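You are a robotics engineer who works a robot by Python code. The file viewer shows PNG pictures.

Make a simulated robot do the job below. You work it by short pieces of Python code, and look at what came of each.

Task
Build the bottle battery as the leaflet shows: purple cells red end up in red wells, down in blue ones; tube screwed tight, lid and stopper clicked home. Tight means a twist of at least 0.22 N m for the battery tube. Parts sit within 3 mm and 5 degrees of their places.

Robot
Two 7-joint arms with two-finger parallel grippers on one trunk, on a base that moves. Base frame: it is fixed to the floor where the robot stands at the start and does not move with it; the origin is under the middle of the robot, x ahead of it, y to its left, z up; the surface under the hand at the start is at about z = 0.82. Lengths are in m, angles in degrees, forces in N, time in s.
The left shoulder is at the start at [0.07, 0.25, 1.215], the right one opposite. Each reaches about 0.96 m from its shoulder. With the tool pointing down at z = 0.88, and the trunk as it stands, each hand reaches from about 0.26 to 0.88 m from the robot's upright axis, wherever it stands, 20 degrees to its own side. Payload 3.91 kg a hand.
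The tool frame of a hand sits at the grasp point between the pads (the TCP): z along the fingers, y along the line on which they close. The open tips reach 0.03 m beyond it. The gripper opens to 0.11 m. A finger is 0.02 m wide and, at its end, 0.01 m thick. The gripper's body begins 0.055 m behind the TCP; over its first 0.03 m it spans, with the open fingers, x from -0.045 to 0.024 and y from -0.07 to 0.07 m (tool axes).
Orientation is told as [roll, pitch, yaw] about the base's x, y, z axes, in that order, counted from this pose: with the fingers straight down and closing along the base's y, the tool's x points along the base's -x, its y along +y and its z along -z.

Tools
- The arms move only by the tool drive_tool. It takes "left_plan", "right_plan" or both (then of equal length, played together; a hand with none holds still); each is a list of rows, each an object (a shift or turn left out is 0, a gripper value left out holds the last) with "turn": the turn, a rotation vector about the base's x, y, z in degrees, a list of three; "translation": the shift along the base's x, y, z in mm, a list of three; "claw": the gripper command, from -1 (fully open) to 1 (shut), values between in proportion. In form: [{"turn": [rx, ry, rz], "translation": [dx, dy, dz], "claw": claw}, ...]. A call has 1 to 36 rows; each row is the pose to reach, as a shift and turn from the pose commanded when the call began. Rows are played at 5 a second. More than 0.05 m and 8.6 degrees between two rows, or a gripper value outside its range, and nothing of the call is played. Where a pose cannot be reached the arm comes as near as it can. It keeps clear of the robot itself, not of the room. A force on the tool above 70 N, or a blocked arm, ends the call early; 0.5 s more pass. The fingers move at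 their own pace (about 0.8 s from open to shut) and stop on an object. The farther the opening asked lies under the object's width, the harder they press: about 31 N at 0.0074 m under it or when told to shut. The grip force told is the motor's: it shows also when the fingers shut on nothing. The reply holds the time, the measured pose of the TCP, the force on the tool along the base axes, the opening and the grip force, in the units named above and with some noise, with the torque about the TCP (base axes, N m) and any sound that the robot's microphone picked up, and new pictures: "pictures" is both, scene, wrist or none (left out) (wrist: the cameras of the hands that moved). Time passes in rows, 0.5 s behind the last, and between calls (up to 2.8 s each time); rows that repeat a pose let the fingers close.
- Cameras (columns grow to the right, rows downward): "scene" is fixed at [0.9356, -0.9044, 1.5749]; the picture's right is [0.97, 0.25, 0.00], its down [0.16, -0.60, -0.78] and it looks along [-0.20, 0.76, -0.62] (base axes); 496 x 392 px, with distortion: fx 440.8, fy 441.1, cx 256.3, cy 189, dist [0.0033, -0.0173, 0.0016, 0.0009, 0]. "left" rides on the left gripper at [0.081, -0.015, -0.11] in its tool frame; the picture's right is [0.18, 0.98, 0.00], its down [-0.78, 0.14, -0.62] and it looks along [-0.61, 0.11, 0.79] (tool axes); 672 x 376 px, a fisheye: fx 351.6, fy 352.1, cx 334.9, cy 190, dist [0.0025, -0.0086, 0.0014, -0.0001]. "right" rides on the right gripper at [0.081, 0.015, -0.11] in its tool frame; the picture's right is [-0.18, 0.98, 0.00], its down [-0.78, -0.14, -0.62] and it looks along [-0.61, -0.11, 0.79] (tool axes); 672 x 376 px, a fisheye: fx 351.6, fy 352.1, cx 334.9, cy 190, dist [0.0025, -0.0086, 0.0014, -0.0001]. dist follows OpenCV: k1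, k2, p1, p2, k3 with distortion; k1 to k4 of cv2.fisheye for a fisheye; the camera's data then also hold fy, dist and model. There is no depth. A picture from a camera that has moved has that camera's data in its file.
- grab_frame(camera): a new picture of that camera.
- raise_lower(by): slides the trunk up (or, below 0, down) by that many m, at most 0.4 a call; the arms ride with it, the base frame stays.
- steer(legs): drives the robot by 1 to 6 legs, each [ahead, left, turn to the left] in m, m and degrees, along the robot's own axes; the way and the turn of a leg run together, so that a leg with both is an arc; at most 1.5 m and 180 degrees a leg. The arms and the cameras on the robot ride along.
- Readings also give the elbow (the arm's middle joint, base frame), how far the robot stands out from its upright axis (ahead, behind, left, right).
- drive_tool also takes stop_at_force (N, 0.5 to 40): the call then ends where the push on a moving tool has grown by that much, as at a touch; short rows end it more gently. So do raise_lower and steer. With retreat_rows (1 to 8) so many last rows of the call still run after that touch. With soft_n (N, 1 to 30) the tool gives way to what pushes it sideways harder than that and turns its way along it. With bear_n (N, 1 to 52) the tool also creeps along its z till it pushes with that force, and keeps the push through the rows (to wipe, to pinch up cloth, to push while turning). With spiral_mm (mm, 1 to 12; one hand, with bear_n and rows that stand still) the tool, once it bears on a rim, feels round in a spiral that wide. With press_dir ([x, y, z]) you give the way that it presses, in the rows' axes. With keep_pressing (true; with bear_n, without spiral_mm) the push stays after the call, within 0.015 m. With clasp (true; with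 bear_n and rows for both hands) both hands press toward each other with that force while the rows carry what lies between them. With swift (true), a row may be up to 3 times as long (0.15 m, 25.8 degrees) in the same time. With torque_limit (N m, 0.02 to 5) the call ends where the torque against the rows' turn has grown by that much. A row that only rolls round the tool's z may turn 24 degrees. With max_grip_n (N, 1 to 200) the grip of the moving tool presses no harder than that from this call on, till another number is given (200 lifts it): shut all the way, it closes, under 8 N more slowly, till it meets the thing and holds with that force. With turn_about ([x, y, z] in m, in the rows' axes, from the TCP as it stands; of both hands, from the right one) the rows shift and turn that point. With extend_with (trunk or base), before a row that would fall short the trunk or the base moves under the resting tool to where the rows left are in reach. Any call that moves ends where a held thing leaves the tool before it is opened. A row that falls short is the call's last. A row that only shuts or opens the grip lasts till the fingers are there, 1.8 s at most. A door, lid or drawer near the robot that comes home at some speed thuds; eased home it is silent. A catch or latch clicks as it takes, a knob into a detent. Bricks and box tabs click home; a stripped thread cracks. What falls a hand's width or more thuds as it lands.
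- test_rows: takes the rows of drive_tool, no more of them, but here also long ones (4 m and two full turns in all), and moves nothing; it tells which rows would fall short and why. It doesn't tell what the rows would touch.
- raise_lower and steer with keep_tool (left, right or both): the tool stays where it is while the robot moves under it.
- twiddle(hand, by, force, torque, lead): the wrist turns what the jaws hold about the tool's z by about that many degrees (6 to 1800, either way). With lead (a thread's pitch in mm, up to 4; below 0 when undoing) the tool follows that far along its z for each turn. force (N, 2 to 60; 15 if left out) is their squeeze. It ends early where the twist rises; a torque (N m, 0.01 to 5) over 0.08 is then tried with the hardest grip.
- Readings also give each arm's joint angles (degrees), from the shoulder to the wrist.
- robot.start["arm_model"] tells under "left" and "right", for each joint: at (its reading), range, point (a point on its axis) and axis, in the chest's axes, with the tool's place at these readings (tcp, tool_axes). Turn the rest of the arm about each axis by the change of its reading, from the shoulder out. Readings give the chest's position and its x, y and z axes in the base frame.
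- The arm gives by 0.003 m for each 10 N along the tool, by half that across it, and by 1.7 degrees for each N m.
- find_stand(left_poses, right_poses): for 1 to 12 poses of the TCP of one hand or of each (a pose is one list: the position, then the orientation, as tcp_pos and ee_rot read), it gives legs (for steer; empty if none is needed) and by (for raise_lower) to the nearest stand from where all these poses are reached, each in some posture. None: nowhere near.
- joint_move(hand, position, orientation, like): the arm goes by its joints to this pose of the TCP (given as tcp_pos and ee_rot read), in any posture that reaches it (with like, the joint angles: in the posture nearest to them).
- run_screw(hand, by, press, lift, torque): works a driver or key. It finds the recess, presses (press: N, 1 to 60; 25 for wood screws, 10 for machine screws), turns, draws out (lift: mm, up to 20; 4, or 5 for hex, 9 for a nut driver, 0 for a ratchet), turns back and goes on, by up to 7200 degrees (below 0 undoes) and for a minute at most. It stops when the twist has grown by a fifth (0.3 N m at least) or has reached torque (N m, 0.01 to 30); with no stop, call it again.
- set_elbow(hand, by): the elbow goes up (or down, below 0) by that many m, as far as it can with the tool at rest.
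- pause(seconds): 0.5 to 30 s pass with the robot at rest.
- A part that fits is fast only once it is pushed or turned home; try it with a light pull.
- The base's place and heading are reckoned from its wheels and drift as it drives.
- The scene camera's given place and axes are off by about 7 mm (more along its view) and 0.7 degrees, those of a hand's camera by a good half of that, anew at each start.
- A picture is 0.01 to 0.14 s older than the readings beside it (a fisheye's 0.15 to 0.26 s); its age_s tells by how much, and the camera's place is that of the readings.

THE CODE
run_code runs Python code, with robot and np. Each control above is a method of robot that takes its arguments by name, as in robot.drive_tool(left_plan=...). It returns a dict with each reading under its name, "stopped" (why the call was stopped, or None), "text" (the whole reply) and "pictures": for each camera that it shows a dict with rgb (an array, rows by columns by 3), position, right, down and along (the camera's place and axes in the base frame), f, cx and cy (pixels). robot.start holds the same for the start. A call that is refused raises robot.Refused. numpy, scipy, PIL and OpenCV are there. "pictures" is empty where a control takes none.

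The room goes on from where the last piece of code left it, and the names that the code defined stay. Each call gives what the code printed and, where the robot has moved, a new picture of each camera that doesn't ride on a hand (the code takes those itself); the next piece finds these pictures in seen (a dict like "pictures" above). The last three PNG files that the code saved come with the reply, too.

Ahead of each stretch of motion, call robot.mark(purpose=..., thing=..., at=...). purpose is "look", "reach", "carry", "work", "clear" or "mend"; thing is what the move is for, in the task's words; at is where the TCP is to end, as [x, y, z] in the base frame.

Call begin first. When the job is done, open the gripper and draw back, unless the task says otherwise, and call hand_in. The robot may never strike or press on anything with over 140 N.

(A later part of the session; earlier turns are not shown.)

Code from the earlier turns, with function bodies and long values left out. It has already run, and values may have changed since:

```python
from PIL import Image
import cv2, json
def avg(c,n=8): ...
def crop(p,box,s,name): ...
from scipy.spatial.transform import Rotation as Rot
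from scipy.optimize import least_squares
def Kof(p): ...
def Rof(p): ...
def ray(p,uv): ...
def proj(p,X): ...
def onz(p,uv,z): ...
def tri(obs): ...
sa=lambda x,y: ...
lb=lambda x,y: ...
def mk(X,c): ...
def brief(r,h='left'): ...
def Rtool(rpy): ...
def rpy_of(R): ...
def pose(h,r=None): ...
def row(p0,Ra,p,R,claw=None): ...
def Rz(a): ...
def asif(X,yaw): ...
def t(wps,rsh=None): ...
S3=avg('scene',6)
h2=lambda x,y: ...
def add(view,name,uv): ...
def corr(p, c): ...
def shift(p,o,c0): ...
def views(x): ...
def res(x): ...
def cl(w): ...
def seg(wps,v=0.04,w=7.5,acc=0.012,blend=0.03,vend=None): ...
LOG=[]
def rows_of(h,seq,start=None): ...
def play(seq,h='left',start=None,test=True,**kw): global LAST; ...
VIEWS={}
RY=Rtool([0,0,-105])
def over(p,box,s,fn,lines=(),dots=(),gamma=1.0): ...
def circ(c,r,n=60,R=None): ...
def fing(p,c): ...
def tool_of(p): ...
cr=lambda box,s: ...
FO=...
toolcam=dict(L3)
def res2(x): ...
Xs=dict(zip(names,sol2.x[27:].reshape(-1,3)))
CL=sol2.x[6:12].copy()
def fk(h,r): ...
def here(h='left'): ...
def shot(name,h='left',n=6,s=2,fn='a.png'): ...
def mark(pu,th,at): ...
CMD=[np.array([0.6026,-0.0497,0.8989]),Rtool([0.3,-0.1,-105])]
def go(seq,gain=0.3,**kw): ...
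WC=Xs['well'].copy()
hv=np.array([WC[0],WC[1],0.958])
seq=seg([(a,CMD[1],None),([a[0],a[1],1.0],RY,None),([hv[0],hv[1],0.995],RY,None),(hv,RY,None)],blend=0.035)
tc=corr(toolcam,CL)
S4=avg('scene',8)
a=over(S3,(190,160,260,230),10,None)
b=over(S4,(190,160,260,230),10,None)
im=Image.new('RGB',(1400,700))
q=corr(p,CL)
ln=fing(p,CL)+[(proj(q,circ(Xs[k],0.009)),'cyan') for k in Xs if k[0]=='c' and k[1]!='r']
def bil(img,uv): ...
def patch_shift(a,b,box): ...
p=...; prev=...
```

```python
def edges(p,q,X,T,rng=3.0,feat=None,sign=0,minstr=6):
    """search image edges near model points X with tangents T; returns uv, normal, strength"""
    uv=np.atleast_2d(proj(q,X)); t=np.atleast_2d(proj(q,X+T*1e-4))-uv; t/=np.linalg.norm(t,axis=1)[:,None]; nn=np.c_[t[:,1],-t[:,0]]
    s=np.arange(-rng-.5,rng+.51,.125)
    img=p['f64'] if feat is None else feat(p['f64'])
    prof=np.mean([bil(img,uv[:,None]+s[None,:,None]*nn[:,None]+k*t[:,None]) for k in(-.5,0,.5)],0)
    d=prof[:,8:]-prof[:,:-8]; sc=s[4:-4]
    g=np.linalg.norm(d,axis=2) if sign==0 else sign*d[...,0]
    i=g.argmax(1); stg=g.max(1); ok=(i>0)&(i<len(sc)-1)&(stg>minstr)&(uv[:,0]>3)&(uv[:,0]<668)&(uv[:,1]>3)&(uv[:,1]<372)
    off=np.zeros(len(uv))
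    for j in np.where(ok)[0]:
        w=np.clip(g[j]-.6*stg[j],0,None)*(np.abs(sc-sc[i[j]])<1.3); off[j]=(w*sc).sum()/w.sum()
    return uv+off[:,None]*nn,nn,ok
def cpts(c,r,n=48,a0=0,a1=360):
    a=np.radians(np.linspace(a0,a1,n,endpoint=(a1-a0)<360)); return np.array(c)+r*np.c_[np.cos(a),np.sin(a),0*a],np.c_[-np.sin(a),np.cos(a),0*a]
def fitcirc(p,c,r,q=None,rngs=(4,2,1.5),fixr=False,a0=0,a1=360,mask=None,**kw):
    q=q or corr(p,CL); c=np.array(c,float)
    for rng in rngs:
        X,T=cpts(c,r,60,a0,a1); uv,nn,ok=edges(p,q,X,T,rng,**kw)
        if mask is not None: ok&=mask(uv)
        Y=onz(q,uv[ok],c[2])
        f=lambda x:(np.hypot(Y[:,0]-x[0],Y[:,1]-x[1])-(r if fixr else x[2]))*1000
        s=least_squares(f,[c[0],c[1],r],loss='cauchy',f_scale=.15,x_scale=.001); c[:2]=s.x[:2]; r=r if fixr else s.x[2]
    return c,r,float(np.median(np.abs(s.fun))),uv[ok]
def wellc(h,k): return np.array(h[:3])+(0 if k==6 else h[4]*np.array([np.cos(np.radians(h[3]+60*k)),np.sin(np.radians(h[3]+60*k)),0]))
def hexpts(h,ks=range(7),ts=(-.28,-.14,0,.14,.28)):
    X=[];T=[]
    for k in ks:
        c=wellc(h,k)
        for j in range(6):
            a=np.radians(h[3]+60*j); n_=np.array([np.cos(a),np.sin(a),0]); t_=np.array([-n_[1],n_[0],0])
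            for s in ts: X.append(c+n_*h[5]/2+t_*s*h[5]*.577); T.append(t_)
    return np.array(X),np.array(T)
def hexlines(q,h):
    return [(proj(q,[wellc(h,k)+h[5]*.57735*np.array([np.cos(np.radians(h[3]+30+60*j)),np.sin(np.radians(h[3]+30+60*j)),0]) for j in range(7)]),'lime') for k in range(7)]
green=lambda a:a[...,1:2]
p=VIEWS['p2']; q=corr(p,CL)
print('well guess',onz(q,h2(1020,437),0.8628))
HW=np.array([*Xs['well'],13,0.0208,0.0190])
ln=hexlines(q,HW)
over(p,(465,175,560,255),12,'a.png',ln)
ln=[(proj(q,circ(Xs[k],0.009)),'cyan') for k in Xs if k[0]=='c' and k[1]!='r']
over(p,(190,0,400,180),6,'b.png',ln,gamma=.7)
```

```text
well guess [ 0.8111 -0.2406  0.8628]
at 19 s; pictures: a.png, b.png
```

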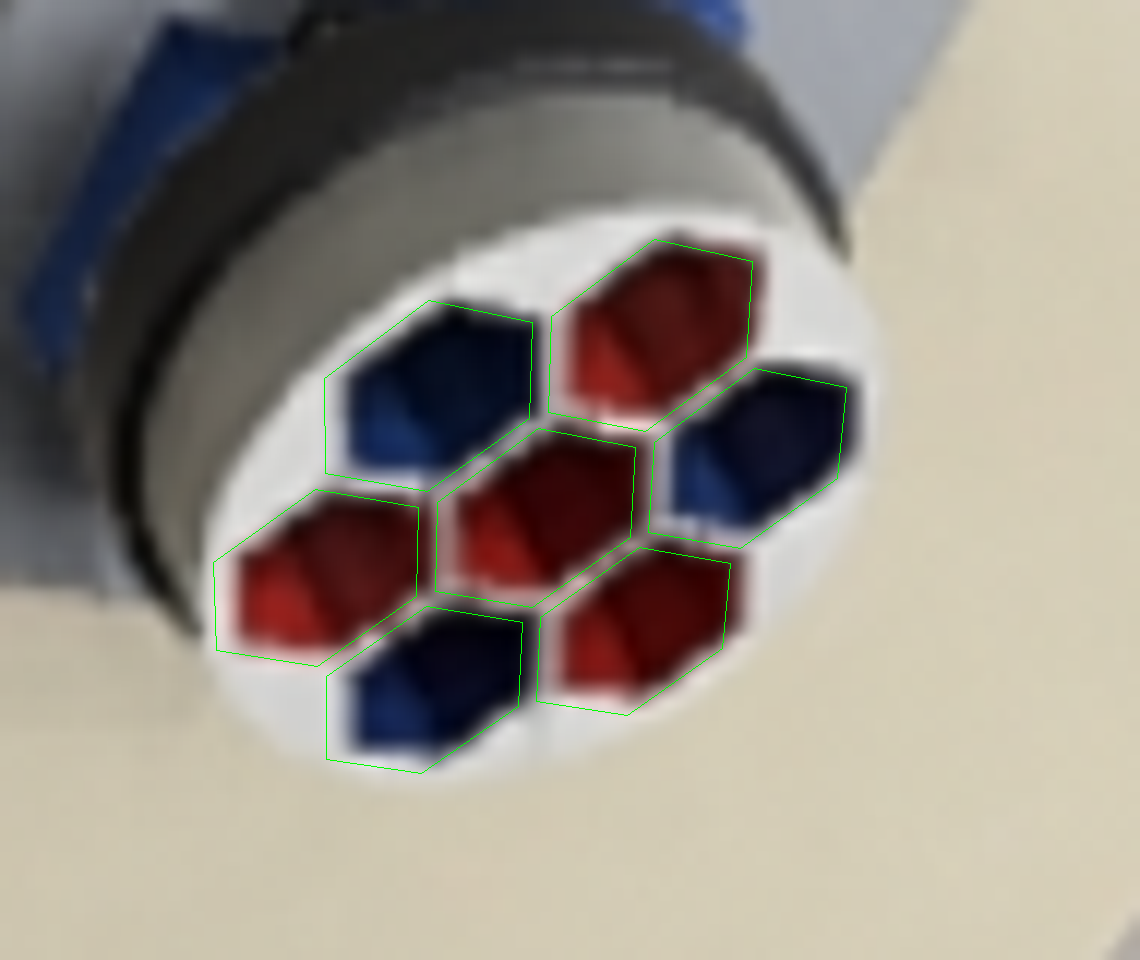

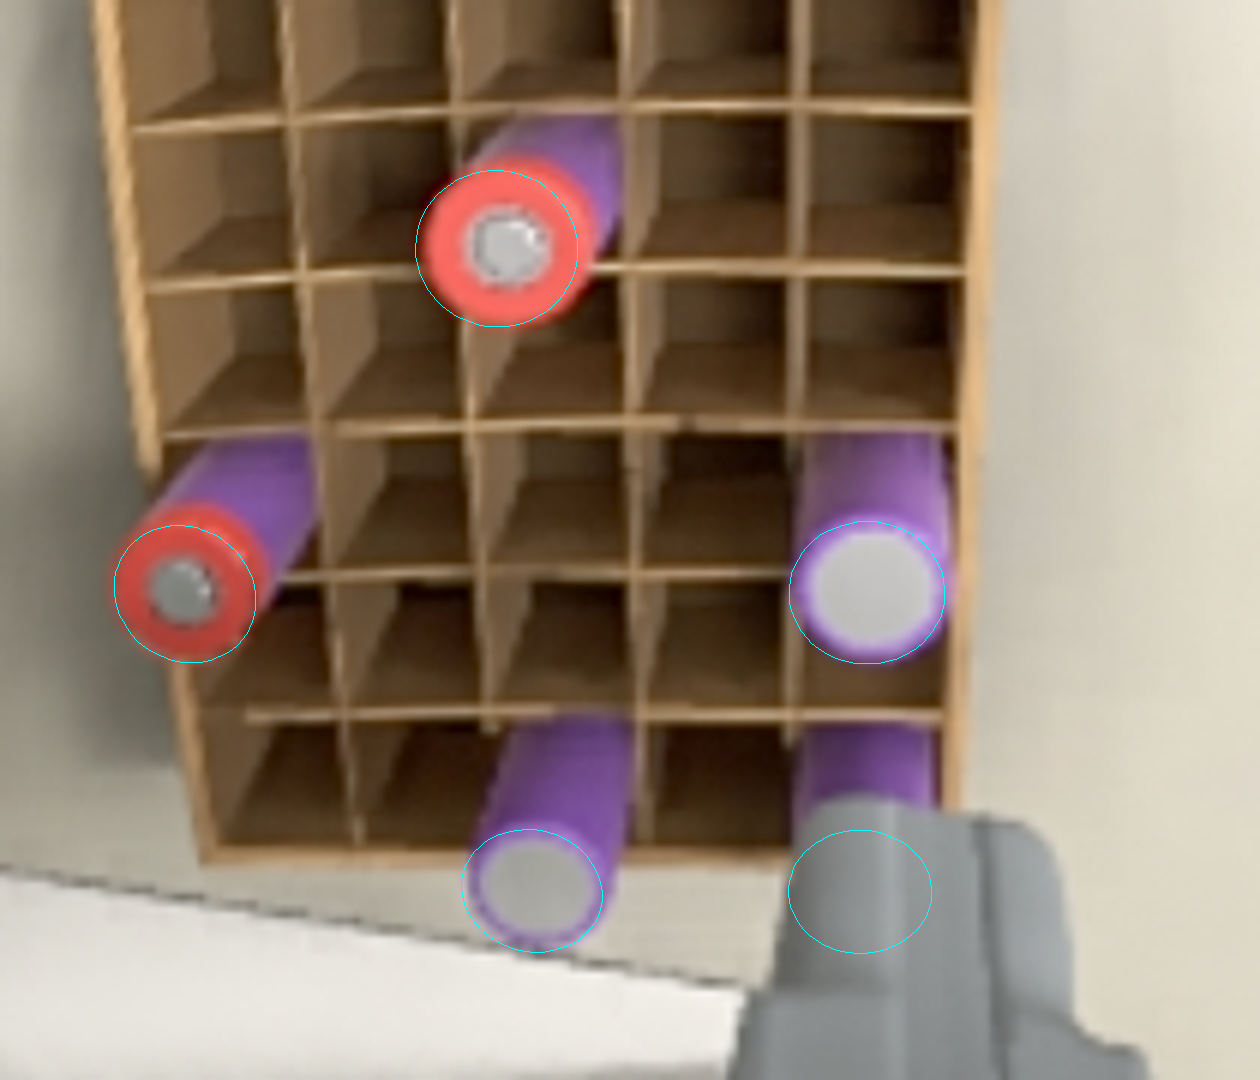

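```python
def hexmeas(p,q,h,ks=range(7),rng=2.0,mask=None):
    X,T=hexpts(h,ks); uv,nn,ok=edges(p,q,X,T,rng,feat=green,sign=0,minstr=15)
    # keep only dark-inside / bright-outside edges
    Nn=np.c_[T[:,1],-T[:,0],0*T[:,0]]; o=proj(q,X+Nn*1e-4)-proj(q,X); sg=np.sign((o*nn).sum(1))
    u1,n1,ok1=edges(p,q,X,T,rng,feat=green,sign=1,minstr=15); u2,n2,ok2=edges(p,q,X,T,rng,feat=green,sign=-1,minstr=15)
    uv=np.where(sg[:,None]>0,u1,u2); ok=np.where(sg>0,ok1,ok2)
    if mask is not None: ok&=mask(uv,X)
    return uv,nn,ok
def fithex(p,h,free=(0,1,3,4,5),ks=range(7),q=None,rngs=(3,2,1.5,1.5),mask=None):
    q=q or corr(p,CL); h=np.array(h,float); free=list(free)
    for rng in rngs:
        uv,nn,ok=hexmeas(p,q,h,ks,rng,mask)
        def f(x):
            hh=h.copy(); hh[free]=x; return ((proj(q,hexpts(hh,ks)[0])-uv)*nn).sum(1)[ok]
        s=least_squares(f,h[free],loss='cauchy',f_scale=.3,x_scale=np.array([.001,.001,.001,1,.001,.001])[free]); h[free]=s.x
    return h,float(np.median(np.abs(s.fun))),int(ok.sum())
for k in('p2','h1'): print(k,fithex(VIEWS[k],HW,ks=range(7) if k=='p2' else (0,1,2,3,5,6)))
ZT=0.8826
def celltop(p,k,c=None):
    c=np.array(Xs[k] if c is None else c); c[2]=ZT
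    if 'red' in k: return fitcirc(p,c,0.0045,feat=green,rngs=(3,2,1.5))[:3]
    return fitcirc(p,c,0.0072,feat=green,rngs=(2.5,2,1.5))[:3]
for v,ks in (('p2',['cA_red','cB_neg','cD_neg','cE_red']),('h1',['cB_neg','cE_red','cF_neg','cG_red']),('g1',['cE_red','cF_neg','cG_red'])):
    for k in ks: print(v,k,celltop(VIEWS[v],k))
```

```text
p2 (array([ 0.8121, -0.2394,  0.8628, 13.9643,  0.0208,  0.018 ]), 0.12211649423234144, 210)
h1 (array([ 0.8117, -0.2406,  0.8628, 13.8021,  0.0209,  0.018 ]), 0.1648906850719229, 180)
p2 cA_red (array([ 0.5591, -0.0857,  0.8826]), np.float64(0.0038607229667373647), 0.13190531802986122)
p2 cB_neg (array([ 0.5953, -0.1325,  0.8826]), np.float64(0.008403161629022111), 0.31050073389625454)
p2 cD_neg (array([ 0.6412, -0.0949,  0.8826]), np.float64(0.007481930118284598), 0.076914870854909)
p2 cE_red (array([ 0.6043, -0.0497,  0.8826]), np.float64(0.00417317529688425), 0.13355001012181883)
h1 cB_neg (array([ 0.5943, -0.1337,  0.8826]), np.float64(0.00819759248561563), 0.26604630969790166)
h1 cE_red (array([ 0.6034, -0.05  ,  0.8826]), np.float64(0.004813160568292922), 0.09800033762656125)
h1 cF_neg (array([ 0.6079, -0.0093,  0.8826]), np.float64(0.007437024038361704), 0.06137194865702811)
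h1 cG_red (array([ 0.649 , -0.0132,  0.8826]), np.float64(0.0048872352074442686), 0.10111261955992115)
g1 cE_red (array([ 0.6039, -0.0511,  0.8826]), np.float64(0.0036970967386678474), 0.10454121574625688)
g1 cF_neg (array([ 0.608 , -0.0093,  0.8826]), np.float64(0.007430630058111051), 0.05194023068500657)
g1 cG_red (array([ 0.6503, -0.0134,  0.8826]), np.float64(0.003884038784484406), 0.12265046763200949)
at 19 s; pictures: none, as the robot has not moved
```

```python
def cpose():
    return tool_of(robot.grab_frame(camera='left')['pictures']['left'])
def go(seq,gain=0.0,**kw):
    r=play(seq,start=(CMD[0],CMD[1]),**kw); m=cpose()
    if r['stopped'] or kw.get('bear_n') or kw.get('soft_n'): CMD[0],CMD[1]=m
    else:
        e=m[0]-seq[-1][0]; er=Rot.from_matrix(m[1]@seq[-1][1].T).as_rotvec()
        print('  C err mm',(e*1000).round(1),'deg',np.degrees(er).round(2))
        CMD[0]=np.array(seq[-1][0])+gain*e; CMD[1]=Rot.from_rotvec(gain*er).as_matrix()@seq[-1][1]
    return r
CMD=list(cpose())
g=np.array([0.6040,-0.0497,0.8906])
mark('mend','purple cell, red end up',g)
seq=seg([(CMD[0],CMD[1],1.0),([g[0],g[1],0.955],RY,cl(.030)),(g,RY,cl(.030))],v=0.028,acc=0.005,blend=0.03)+[(g,RY,cl(.030)),(g,RY,1.0)]
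r=go(seq)
p=shot('g2',fn=None)
up=g+[0,0,0.042]
mark('carry','purple cell, red end up',up)
r=go(seg([(CMD[0],CMD[1],1.0),(up,RY,1.0)],v=0.01,acc=0.004),stop_at_force=10)
p=shot('g3')
```

```text
12 rows; err mm [-0.8  1.  -0.2]
t 21.4 stop None | left [0.6032, -0.0487, 0.8904] [-0.2, -0.3, -105.0] F [0.2, 0.4, -0.4] M [0.02, 0.0, 0.01] open 0.0177 grip 30.9 q [56.7, 63.1, -83.4, 111.4, 67.3, -74.0, -33.2] elb [0.4749, 0.2847, 1.1913]
   >> left joints allow a turn about the tool's z of: [140.0, -210.0]
   >> stops so far: 1
  C err mm [-1.7 -0.1  0.9] deg [-0.25  0.3   0.  ]
g2 cam-derived [ 0.6023 -0.0498  0.8915] [  -0.22   -0.31 -105.  ] reading [ 0.6032 -0.0487  0.8904]
7 rows; err mm [-1.8  0.6  0.2]
t 23.6 stop None | left [0.6022, -0.0491, 0.9328] [-0.2, -0.3, -105.0] F [0.7, -0.4, -0.3] M [0.01, 0.02, 0.01] open 0.0177 grip 30.8 q [59.5, 65.0, -81.0, 114.8, 70.5, -78.1, -33.1] elb [0.4695, 0.2916, 1.2041]
   >> left joints allow a turn about the tool's z of: [140.0, -210.0]
   >> stops so far: 1
  C err mm [-1.2  0.7  0.8] deg [-0.34  0.23 -0.1 ]
g3 cam-derived [ 0.6028 -0.049   0.9334] [  -0.14   -0.39 -105.1 ] reading [ 0.6022 -0.0491  0.9328]
at 24 s; pictures: scene, a.png
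```

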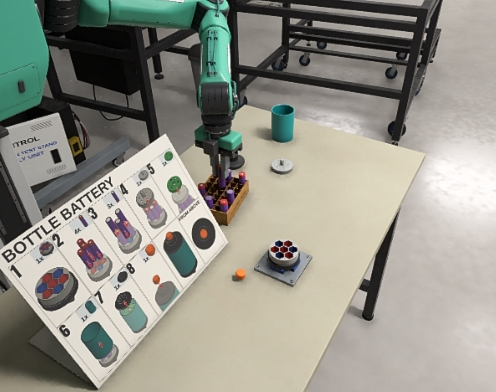

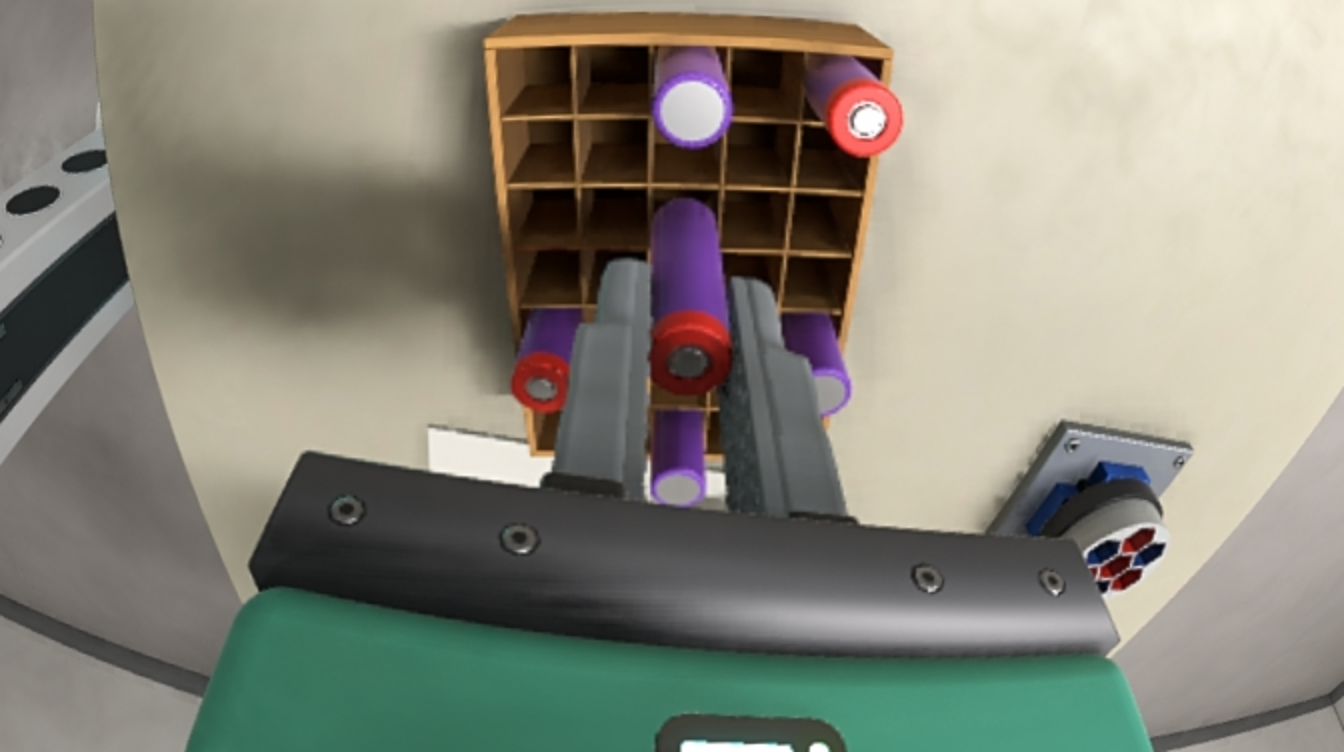

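```python
HW=np.array([0.8120,-0.2397,0.8628,13.9,0.0208,0.0182])
hv=np.array([HW[0],HW[1],0.945])
mark('carry','purple cell, red end up',hv)
a=CMD[0]
seq=seg([(a,CMD[1],1.0),([a[0],a[1],0.982],RY,1.0),([hv[0],hv[1],0.98],RY,1.0),(hv,RY,1.0)],v=0.035,acc=0.006,blend=0.028)
seq+=[seq[-1]]*2
r=go(seq)
p=shot('w2'); q=corr(p,CL)
h,e,n=fithex(p,HW); print(h,e,n)
over(p,(280,40,410,210),7,'b.png',hexlines(q,HW))
```

```text
18 rows; err mm [-1.2  1.9 -0.2]
t 28.0 stop None | left [0.8108, -0.2378, 0.9448] [0.0, 0.1, -104.9] F [0.4, 0.0, -0.1] M [0.0, 0.03, -0.02] open 0.0177 grip 31.1 q [71.0, 27.1, -78.7, 60.2, 74.1, -83.5, -51.4] elb [0.5742, 0.0475, 1.1831]
   >> left joints allow a turn about the tool's z of: [120.0, -230.0]
   >> stops so far: 1
  C err mm [-1.7  0.7  0.7] deg [-0.11  0.08 -0.01]
w2 cam-derived [ 0.8103 -0.239   0.9457] [  -0.05   -0.12 -105.01] reading [ 0.8108 -0.2378  0.9448]
[ 0.8141 -0.2402  0.8628 14.1573  0.0209  0.0189] 0.22240133457772593 42
at 28 s; pictures: scene, a.png, b.png
```

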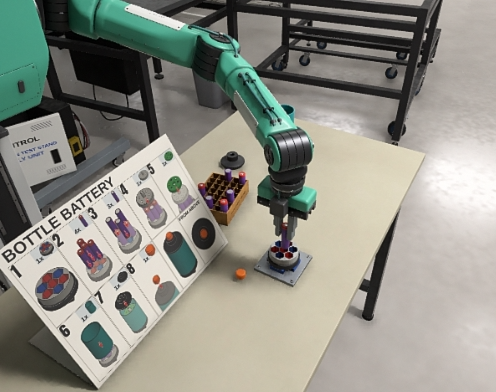

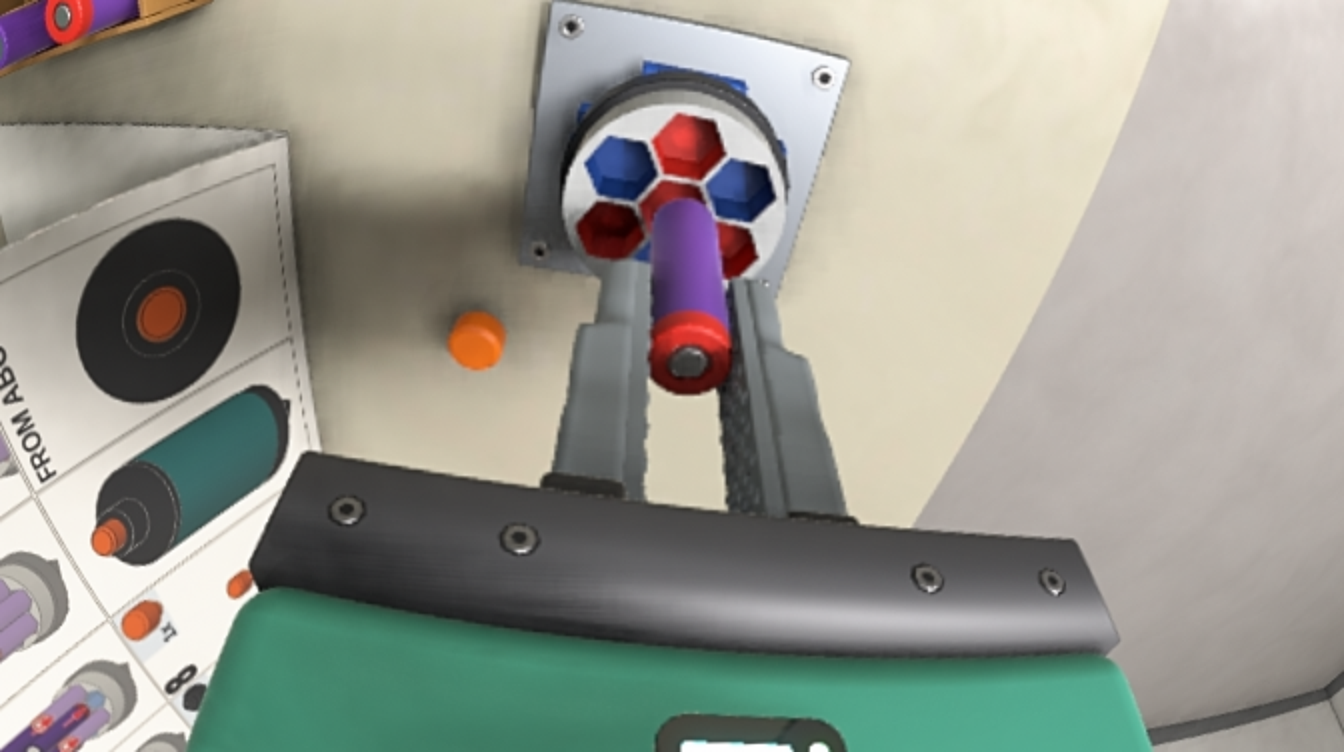

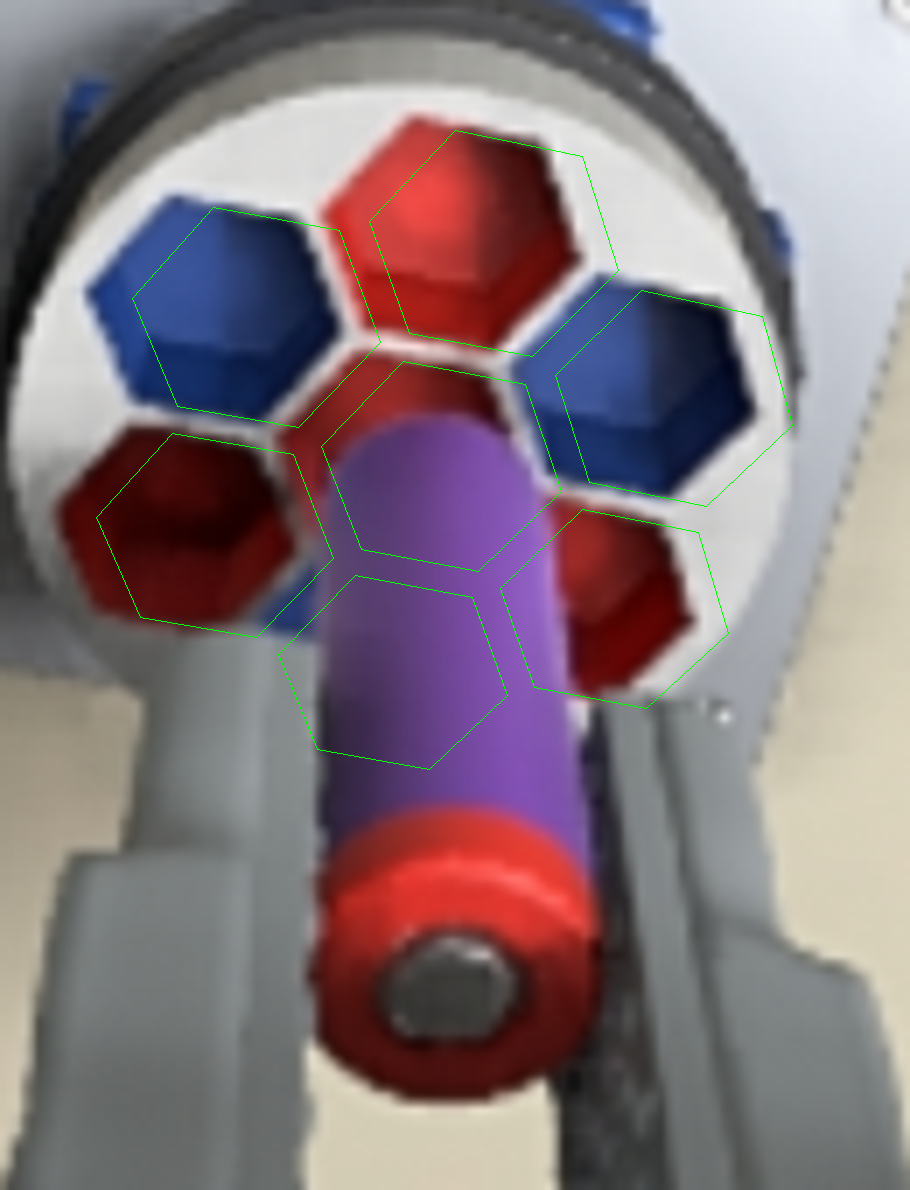

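```python
p=VIEWS['w2']; q=corr(p,CL)
h0=HW.copy(); h0[:2]=onz(q,proj(q,HW[:3])+[-5.7,-1.5],HW[2])[:2]
def heldmask(uv,X=None):  # outside the held cell and fingers
    u,v=uv.T; return ~(((u>322)&(u<366)&(v>96))|((v>127+ (u-300)*0.15)&(u>294)&(u<392)))
h,e,n=fithex(p,h0,mask=heldmask); print(h,e,n)
HEX={}
def addhex(v,h,ks=range(7),mask=None):
    p=VIEWS[v]; q=corr(p,CL); h,e,n=fithex(p,h,ks=ks,mask=mask); uv,nn,ok=hexmeas(p,q,h,ks,1.5,mask); HEX[v]=(list(ks),uv,nn,ok); print(v,h,round(e,3),n); return h
addhex('w2',h,mask=heldmask); addhex('p2',HW); addhex('h1',HW,ks=(0,1,2,3,5,6))
addhex('g3',HW,ks=(0,1,2,5,6),mask=lambda uv,X:uv[:,0]>548)
CT={}
for v,ks in (('p2',['cA_red','cD_neg']),('h1',['cF_neg','cG_red']),('g2',['cF_neg','cG_red']),('g3',['cF_neg','cG_red','cA_red'])):
    for k in ks:
        c,r_,e=celltop(VIEWS[v],k); CT[v,k]=proj(corr(VIEWS[v],CL),c); print(v,k,c,round(r_,4),round(e,2))
def vcorr(p,c,d):
    q=corr(p,c); Rr=Rot.from_rotvec(d[3:]).as_matrix(); q['position']=Rr@(q['position']-p['ctcp'])+p['ctcp']+d[:3]
    for k in('right','down','along'): q[k]=Rr@q[k]
    return q
VIEWS['h1']['ctcp']=VIEWS['h1']['tcp']
def bundle(sp=0.0007,sr=0.0015,verbose=True):
    vs=sorted(set(HEX)|{v for v,k in CT}); cs=sorted({k for v,k in CT})
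    def un(x):
        i=0; c=x[:6]; h=x[6:12]; fz=x[12:15]; zt=x[15]; cc=x[16:16+2*len(cs)].reshape(-1,2); d=x[16+2*len(cs):].reshape(-1,6); return c,h,fz,zt,cc,d
    def f(x):
        c,h,fz,zt,cc,d=un(x); Q={v:vcorr(VIEWS[v],c,d[i]) for i,v in enumerate(vs)}; e=[]
        for v,(ks,uv,nn,ok) in HEX.items(): e.append(((proj(Q[v],hexpts(h,ks)[0])-uv)*nn).sum(1)[ok]/0.6)
        for (v,k),uv in CT.items(): e.append((proj(Q[v],[*cc[cs.index(k)],zt])-uv)/0.35)
        tc=corr(toolcam,c); dz,dw,dy=fz
        e+=[(proj(tc,np.array(X)+[np.sign(X[0])*dw,np.sign(X[1])*dy,dz])-uv)/0.7 for X,uv in FO]
        e+=[fz/[.001,.001,.0005],c/np.r_[[.003]*3,[.005]*3],(d/np.r_[[sp]*3,[sr]*3]).ravel()]
        return np.concatenate(e)
    x0=np.r_[CL,HW,0,0,0,ZT,np.concatenate([Xs[k][:2] for k in cs]),np.zeros(6*len(vs))]
    xs=np.full(len(x0),.001); xs[9]=1
    s=least_squares(f,x0,loss='soft_l1',x_scale=xs); c,h,fz,zt,cc,d=un(s.x); sd=np.sqrt(np.diag(np.linalg.inv(s.jac.T@s.jac)))
    if verbose:
        print('mount',c,'+-',sd[:6]); print('holder',h,'+-',sd[6:12]); print('fz',fz,'zt',zt,'+-',sd[15])
        for k,x in zip(cs,cc): print(k,x)
        for v,x in zip(vs,d): print(v,(x[:3]*1000).round(1),np.degrees(x[3:]).round(2))
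    return c.copy(),h.copy(),zt,dict(zip(cs,cc)),dict(zip(vs,d))
B=bundle()
```

```text
[ 0.8086 -0.2386  0.8628 14.0398  0.0208  0.019 ] 0.0982079469678814 133
w2 [ 0.8086 -0.2386  0.8628 14.0395  0.0208  0.019 ] 0.1 133
p2 [ 0.8121 -0.2393  0.8628 13.9628  0.0208  0.018 ] 0.122 210
h1 [ 0.8117 -0.2406  0.8628 13.8013  0.0209  0.018 ] 0.166 180
g3 [ 0.8149 -0.2434  0.8628 13.6685  0.0211  0.0181] 0.146 139
p2 cA_red [ 0.5591 -0.0857  0.8826] 0.0039 0.13
p2 cD_neg [ 0.6412 -0.0949  0.8826] 0.0075 0.08
h1 cF_neg [ 0.6079 -0.0093  0.8826] 0.0074 0.06
h1 cG_red [ 0.649  -0.0132  0.8826] 0.0049 0.1
g2 cF_neg [ 0.6078 -0.0103  0.8826] 0.0075 0.04
g2 cG_red [ 0.6498 -0.0143  0.8826] 0.0043 0.19
g3 cF_neg [ 0.6081 -0.0088  0.8826] 0.0075 0.05
g3 cG_red [ 0.6498 -0.0127  0.8826] 0.0048 0.04
g3 cA_red [ 0.558  -0.0873  0.8826] 0.0048 0.09
mount [-0.0033 -0.0031 -0.0052 -0.0004  0.0021 -0.0005] +- [0.0005 0.0008 0.0014 0.0027 0.0026 0.0022]
holder [ 0.8087 -0.2353  0.8692 14.0303  0.0203  0.0181] +- [0.0007 0.0011 0.0017 0.1892 0.0001 0.0001]
fz [ 0.0001 -0.0006  0.0003] zt 0.8865693889879539 +- 0.002096325746391046
cA_red [ 0.5592 -0.0845]
cD_neg [ 0.6404 -0.0936]
cF_neg [ 0.608  -0.0079]
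cG_red [ 0.6487 -0.0117]
g2 [ 0.4  0.1 -0.3] [-0.  0.  0.]
g3 [ 0.1 -1.  -0.9] [ 0.03  0.03 -0.01]
h1 [0.1 0.4 0.5] [-0.03 -0.04  0.01]
p2 [-0.8 -0.   0.6] [-0.01  0.    0.01]
w2 [-0.   0.2 -0.1] [ 0.01 -0.01 -0.01]
at 28 s; pictures: none, as the robot has not moved
```

```python
CL,HW,ZT,cc,dv=B
for k in cc: Xs[k]=np.array([*cc[k],ZT])
p=VIEWS['w2']; q=corr(p,CL)
h,e,n=fithex(p,HW,free=(0,1,3,5),mask=heldmask); print(h,e,n)
zb=ZT-0.065+(p['ctcp'][2]-VIEWS['g2']['ctcp'][2]); print('bottom z',zb,'gap',zb-h[2])
xa=np.degrees(np.arctan2(p['cRt'][1,0],p['cRt'][0,0]))
cb,rb,e,uvb=fitcirc(p,[*p['ctcp'][:2],zb],0.0092,a0=xa-80,a1=xa+80,rngs=(3,2,1.5)); print('bottom',cb,rb,e)
ct,rt,e,uvt=fitcirc(p,[*p['ctcp'][:2],zb+0.065],0.0092,a0=xa+100,a1=xa+260,rngs=(3,2,1.5)); print('top',ct,rt,e)
ci,ri,e,uvi=fitcirc(p,[*p['ctcp'][:2],zb+0.065],0.004,rngs=(3,2,1.5),feat=lambda a:a[...,0:1]-a[...,1:2]); print('button',ci,ri,e)
print('tcp',p['ctcp'],'tool offs bottom',p['cRt'].T@(cb-p['ctcp']),'top',p['cRt'].T@(ct-p['ctcp']))
over(p,(300,75,390,205),10,'a.png',hexlines(q,h)+[(proj(q,circ(cb,rb)),'cyan'),(proj(q,circ(ct,rt)),'cyan')],dots=[(uvb,'yellow'),(uvt,'yellow')])
```

```text
[ 0.8087 -0.2356  0.8692 14.0419  0.0203  0.0185] 0.19078845526732235 133
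bottom z 0.8757441987937835 gap 0.0065221032912702315
bottom [ 0.811  -0.2381  0.8757] 0.009349445529824195 0.0934005247252203
top [ 0.811  -0.2378  0.9407] 0.008653556147229177 0.08584197152886747
button [ 0.811  -0.2375  0.9407] 0.004515688039862034 0.10325527146360075
tcp [ 0.8103 -0.239   0.9457] tool offs bottom [0.0013 0.0004 0.0699] top [0.0014 0.0003 0.0049]
at 28 s; pictures: a.png
```

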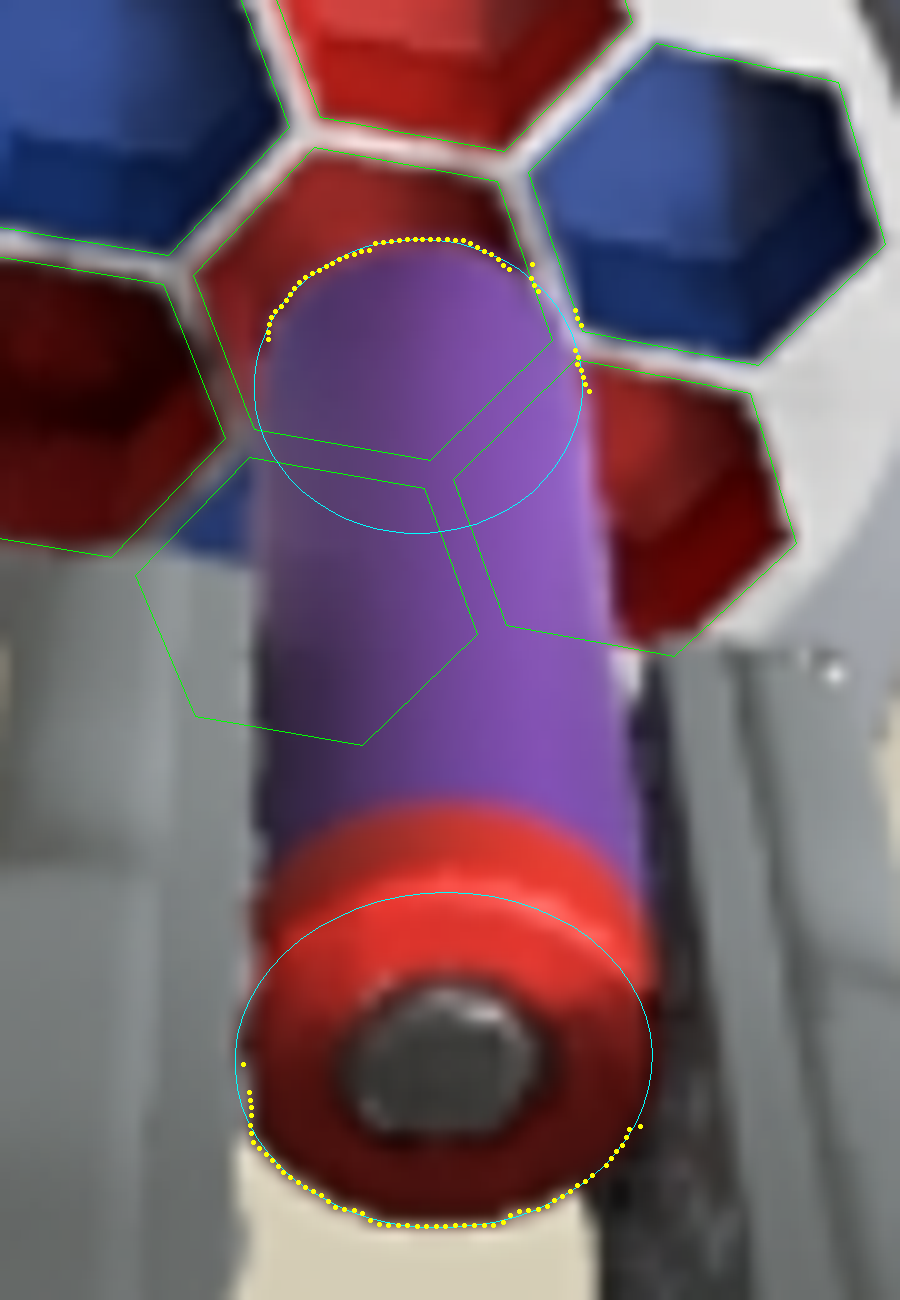

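```python
def insert_seq(dxy,gap,depth,R=None,claw=1.0):
    a=CMD[0].copy(); R=CMD[1] if R is None else R; d=np.array([dxy[0],dxy[1],0])
    zs=[gap*0.25,gap*0.55,gap-0.001,gap+0.0005,gap+0.002]
    while zs[-1]<gap+depth-1e-6: 
        rem=gap+depth-zs[-1]; zs.append(zs[-1]+min(rem,0.004 if rem>0.008 else 0.0017))
    return [(a+d*(0.7 if i==0 else 1)-[0,0,z],R,claw) for i,z in enumerate(zs)]
seq=insert_seq(h[:2]-cb[:2],0.0065,0.021)
mark('carry','purple cell, red end up',seq[-1][0]+[0,0,.003])
r=go(seq,stop_at_force=3)
p=shot('i1'); print(r['text'])
```

```text
13 rows; err mm [-0.5  1.6 16.2]
t 30.0 stop stopped in row 7 (left hand): the force on the tool changed by as much as was asked; the commanded pose now lies on the row's line, as far along as the tool got | left [0.8092, -0.2357, 0.9337] [-0.1, 0.1, -104.9] F [-0.1, -0.5, -0.1] M [0.01, 0.01, 0.0] open 0.0177 grip 30.6 q [69.9, 27.2, -78.3, 60.2, 73.4, -82.9, -51.6] elb [0.5717, 0.0491, 1.1786]
   >> left joints allow a turn about the tool's z of: [120.0, -230.0]
   >> stops so far: 1
   >> stopped in row 7 (left hand): the force on the tool changed by as much as was asked; the commanded pose now lies on the row's line, as far along as the tool got
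i1 cam-derived [ 0.8088 -0.2357  0.9353] [  -0.17   -0.16 -104.97] reading [ 0.8092 -0.2357  0.9337]
time: 30.0
left_tcp_pos: [0.8092, -0.2357, 0.9337]
left_ee_rot: [-0.1, 0.1, -104.9]
left_contact_force: [-0.1, -0.5, -0.1]
left_moment: [0.01, 0.01, 0.0]
left_opening: 0.0177
left_finger_force: 30.6
left_joint angles: [69.9, 27.2, -78.3, 60.2, 73.4, -82.9, -51.6]
left_elbow: [0.5717, 0.0491, 1.1786]
right_tcp_pos: [0.3563, -0.573, 1.1723]
right_ee_rot: [0.0, 0.1, -21.2]
right_contact_force: [0.9, -0.2, -0.3]
right_moment: [-0.01, -0.01, -0.02]
right_opening: 0.11
right_finger_force: 0.1
right_joint angles: [66.8, 52.0, -50.7, 128.8, -88.6, 114.7, -107.8]
right_elbow: [0.1245, -0.8183, 1.2064]
left joints allow a turn about the tool's z of: [120.0, -230.0]
trunk travel left (down, up): [-0.733, 0.207]
robot x, y, heading: [0.0286, -0.1878, -21.0]
stands out: [0.797, 0.29, 0.494, 0.637]
chest position: [0.0403, -0.1908, 1.2984]
chest axes: [[0.9323, -0.3618, -0.0041], [0.3618, 0.9323, 0.0003], [0.0037, -0.0018, 1.0]]
stops so far: 1
stopped in row 7 (left hand): the force on the tool changed by as much as was asked; the commanded pose now lies on the row's line, as far along as the tool got
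at 30 s; pictures: scene, a.png
```

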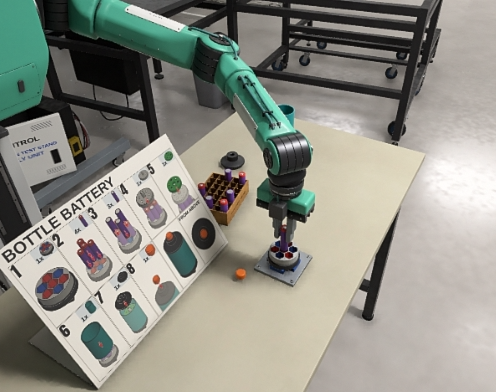

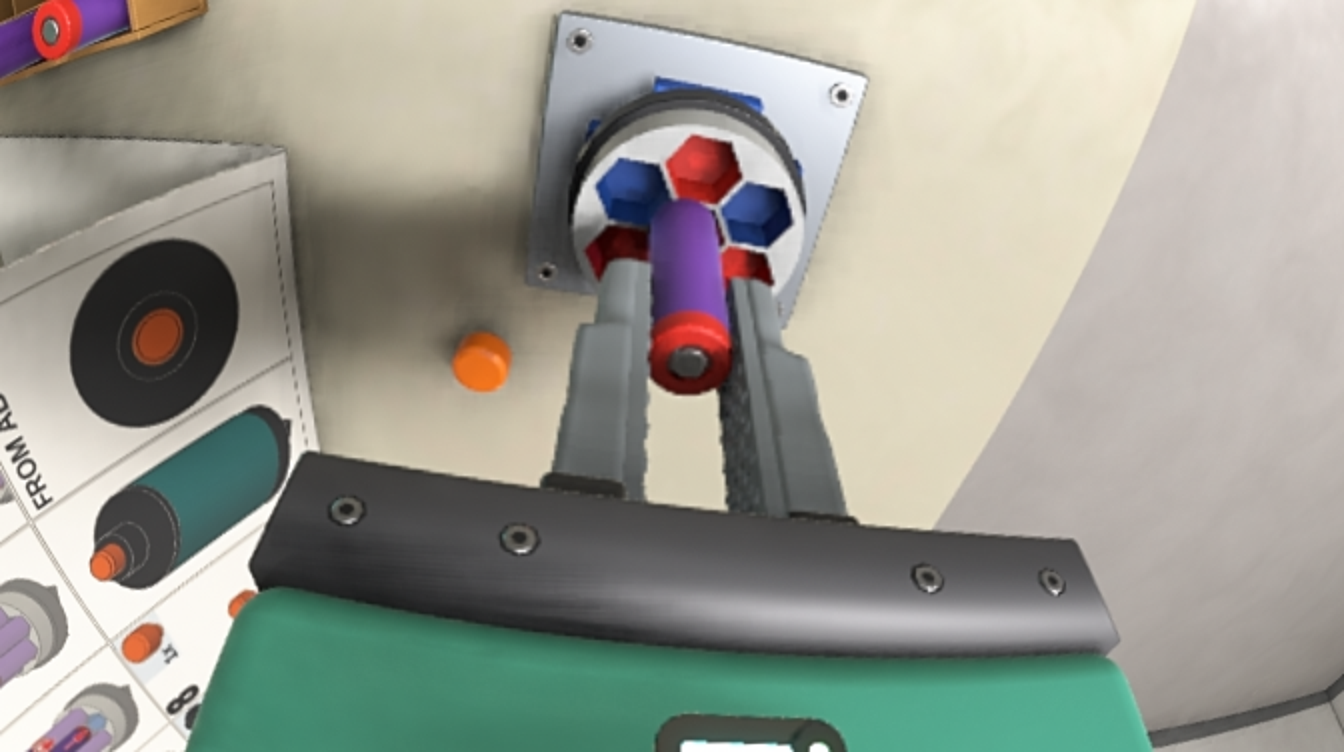

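```python
p=VIEWS['i1']; q=corr(p,CL)
def initfit(p,h,ks=range(7),mask=None,free=(0,1,3,5)):
    # coarse search of the pattern's place, then fit
    q=corr(p,CL); G=p['f64'][...,1:2]; best=None
    X,T=hexpts(h,ks); Nn=np.c_[T[:,1],-T[:,0],0*T[:,0]]
    ui=proj(q,X-Nn*0.0012); uo=proj(q,X+Nn*0.0008); m=np.ones(len(X),bool) if mask is None else mask(ui,X)&mask(uo,X)
    for du in np.arange(-9,9.1,1):
        for dv in np.arange(-9,9.1,1):
            sc=(bil(G,uo[m]+[du,dv])-bil(G,ui[m]+[du,dv])).clip(-60,100).mean()
            if best is None or sc>best[0]: best=(sc,du,dv)
    h0=np.array(h,float); h0[:2]=onz(q,proj(q,h0[:3])+best[1:],h0[2])[:2]
    return fithex(p,h0,free=free,ks=ks,mask=mask,rngs=(2,1.5,1.5))
h1_,e,n=initfit(p,HW,mask=heldmask); print(h1_,e,n)
for v in('w2','i1'):
    pp=VIEWS[v]; print(v,fithex(pp,h1_ if v=='i1' else h,free=(0,1,2,3,5),mask=heldmask))
zb=ZT-0.065+(p['ctcp'][2]-VIEWS['g2']['ctcp'][2]); print('bottom z',zb)
cb1,rb,e,uvb=fitcirc(p,[*p['ctcp'][:2],zb],0.0092,a0=xa-80,a1=xa+80,rngs=(3,2,1.5)); print('bottom',cb1,rb,e)
over(p,(290,60,410,205),8,'a.png',hexlines(q,h1_)+[(proj(q,circ(cb1,rb)),'cyan')],dots=[(uvb,'yellow')])
over(p,(300,75,390,145),14,'b.png')
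print(patch_shift(VIEWS['w2'],p,(332,160,358,195)))
```

```text
[ 0.8105 -0.2356  0.8692 14.1152  0.0203  0.0184] 0.18238994954681256 90
w2 (array([ 0.8086, -0.2363,  0.8675, 14.0275,  0.0203,  0.0186]), 0.10279409530762353, 134)
i1 (array([ 0.8105, -0.2364,  0.8675, 14.1113,  0.0203,  0.0187]), 0.13500984084560796, 90)
bottom z 0.8653605351263304
bottom [ 0.8091 -0.2347  0.8654] 0.009287858134782369 0.0842611060602079
[0.2154 0.1419]
at 30 s; pictures: a.png, b.png
```

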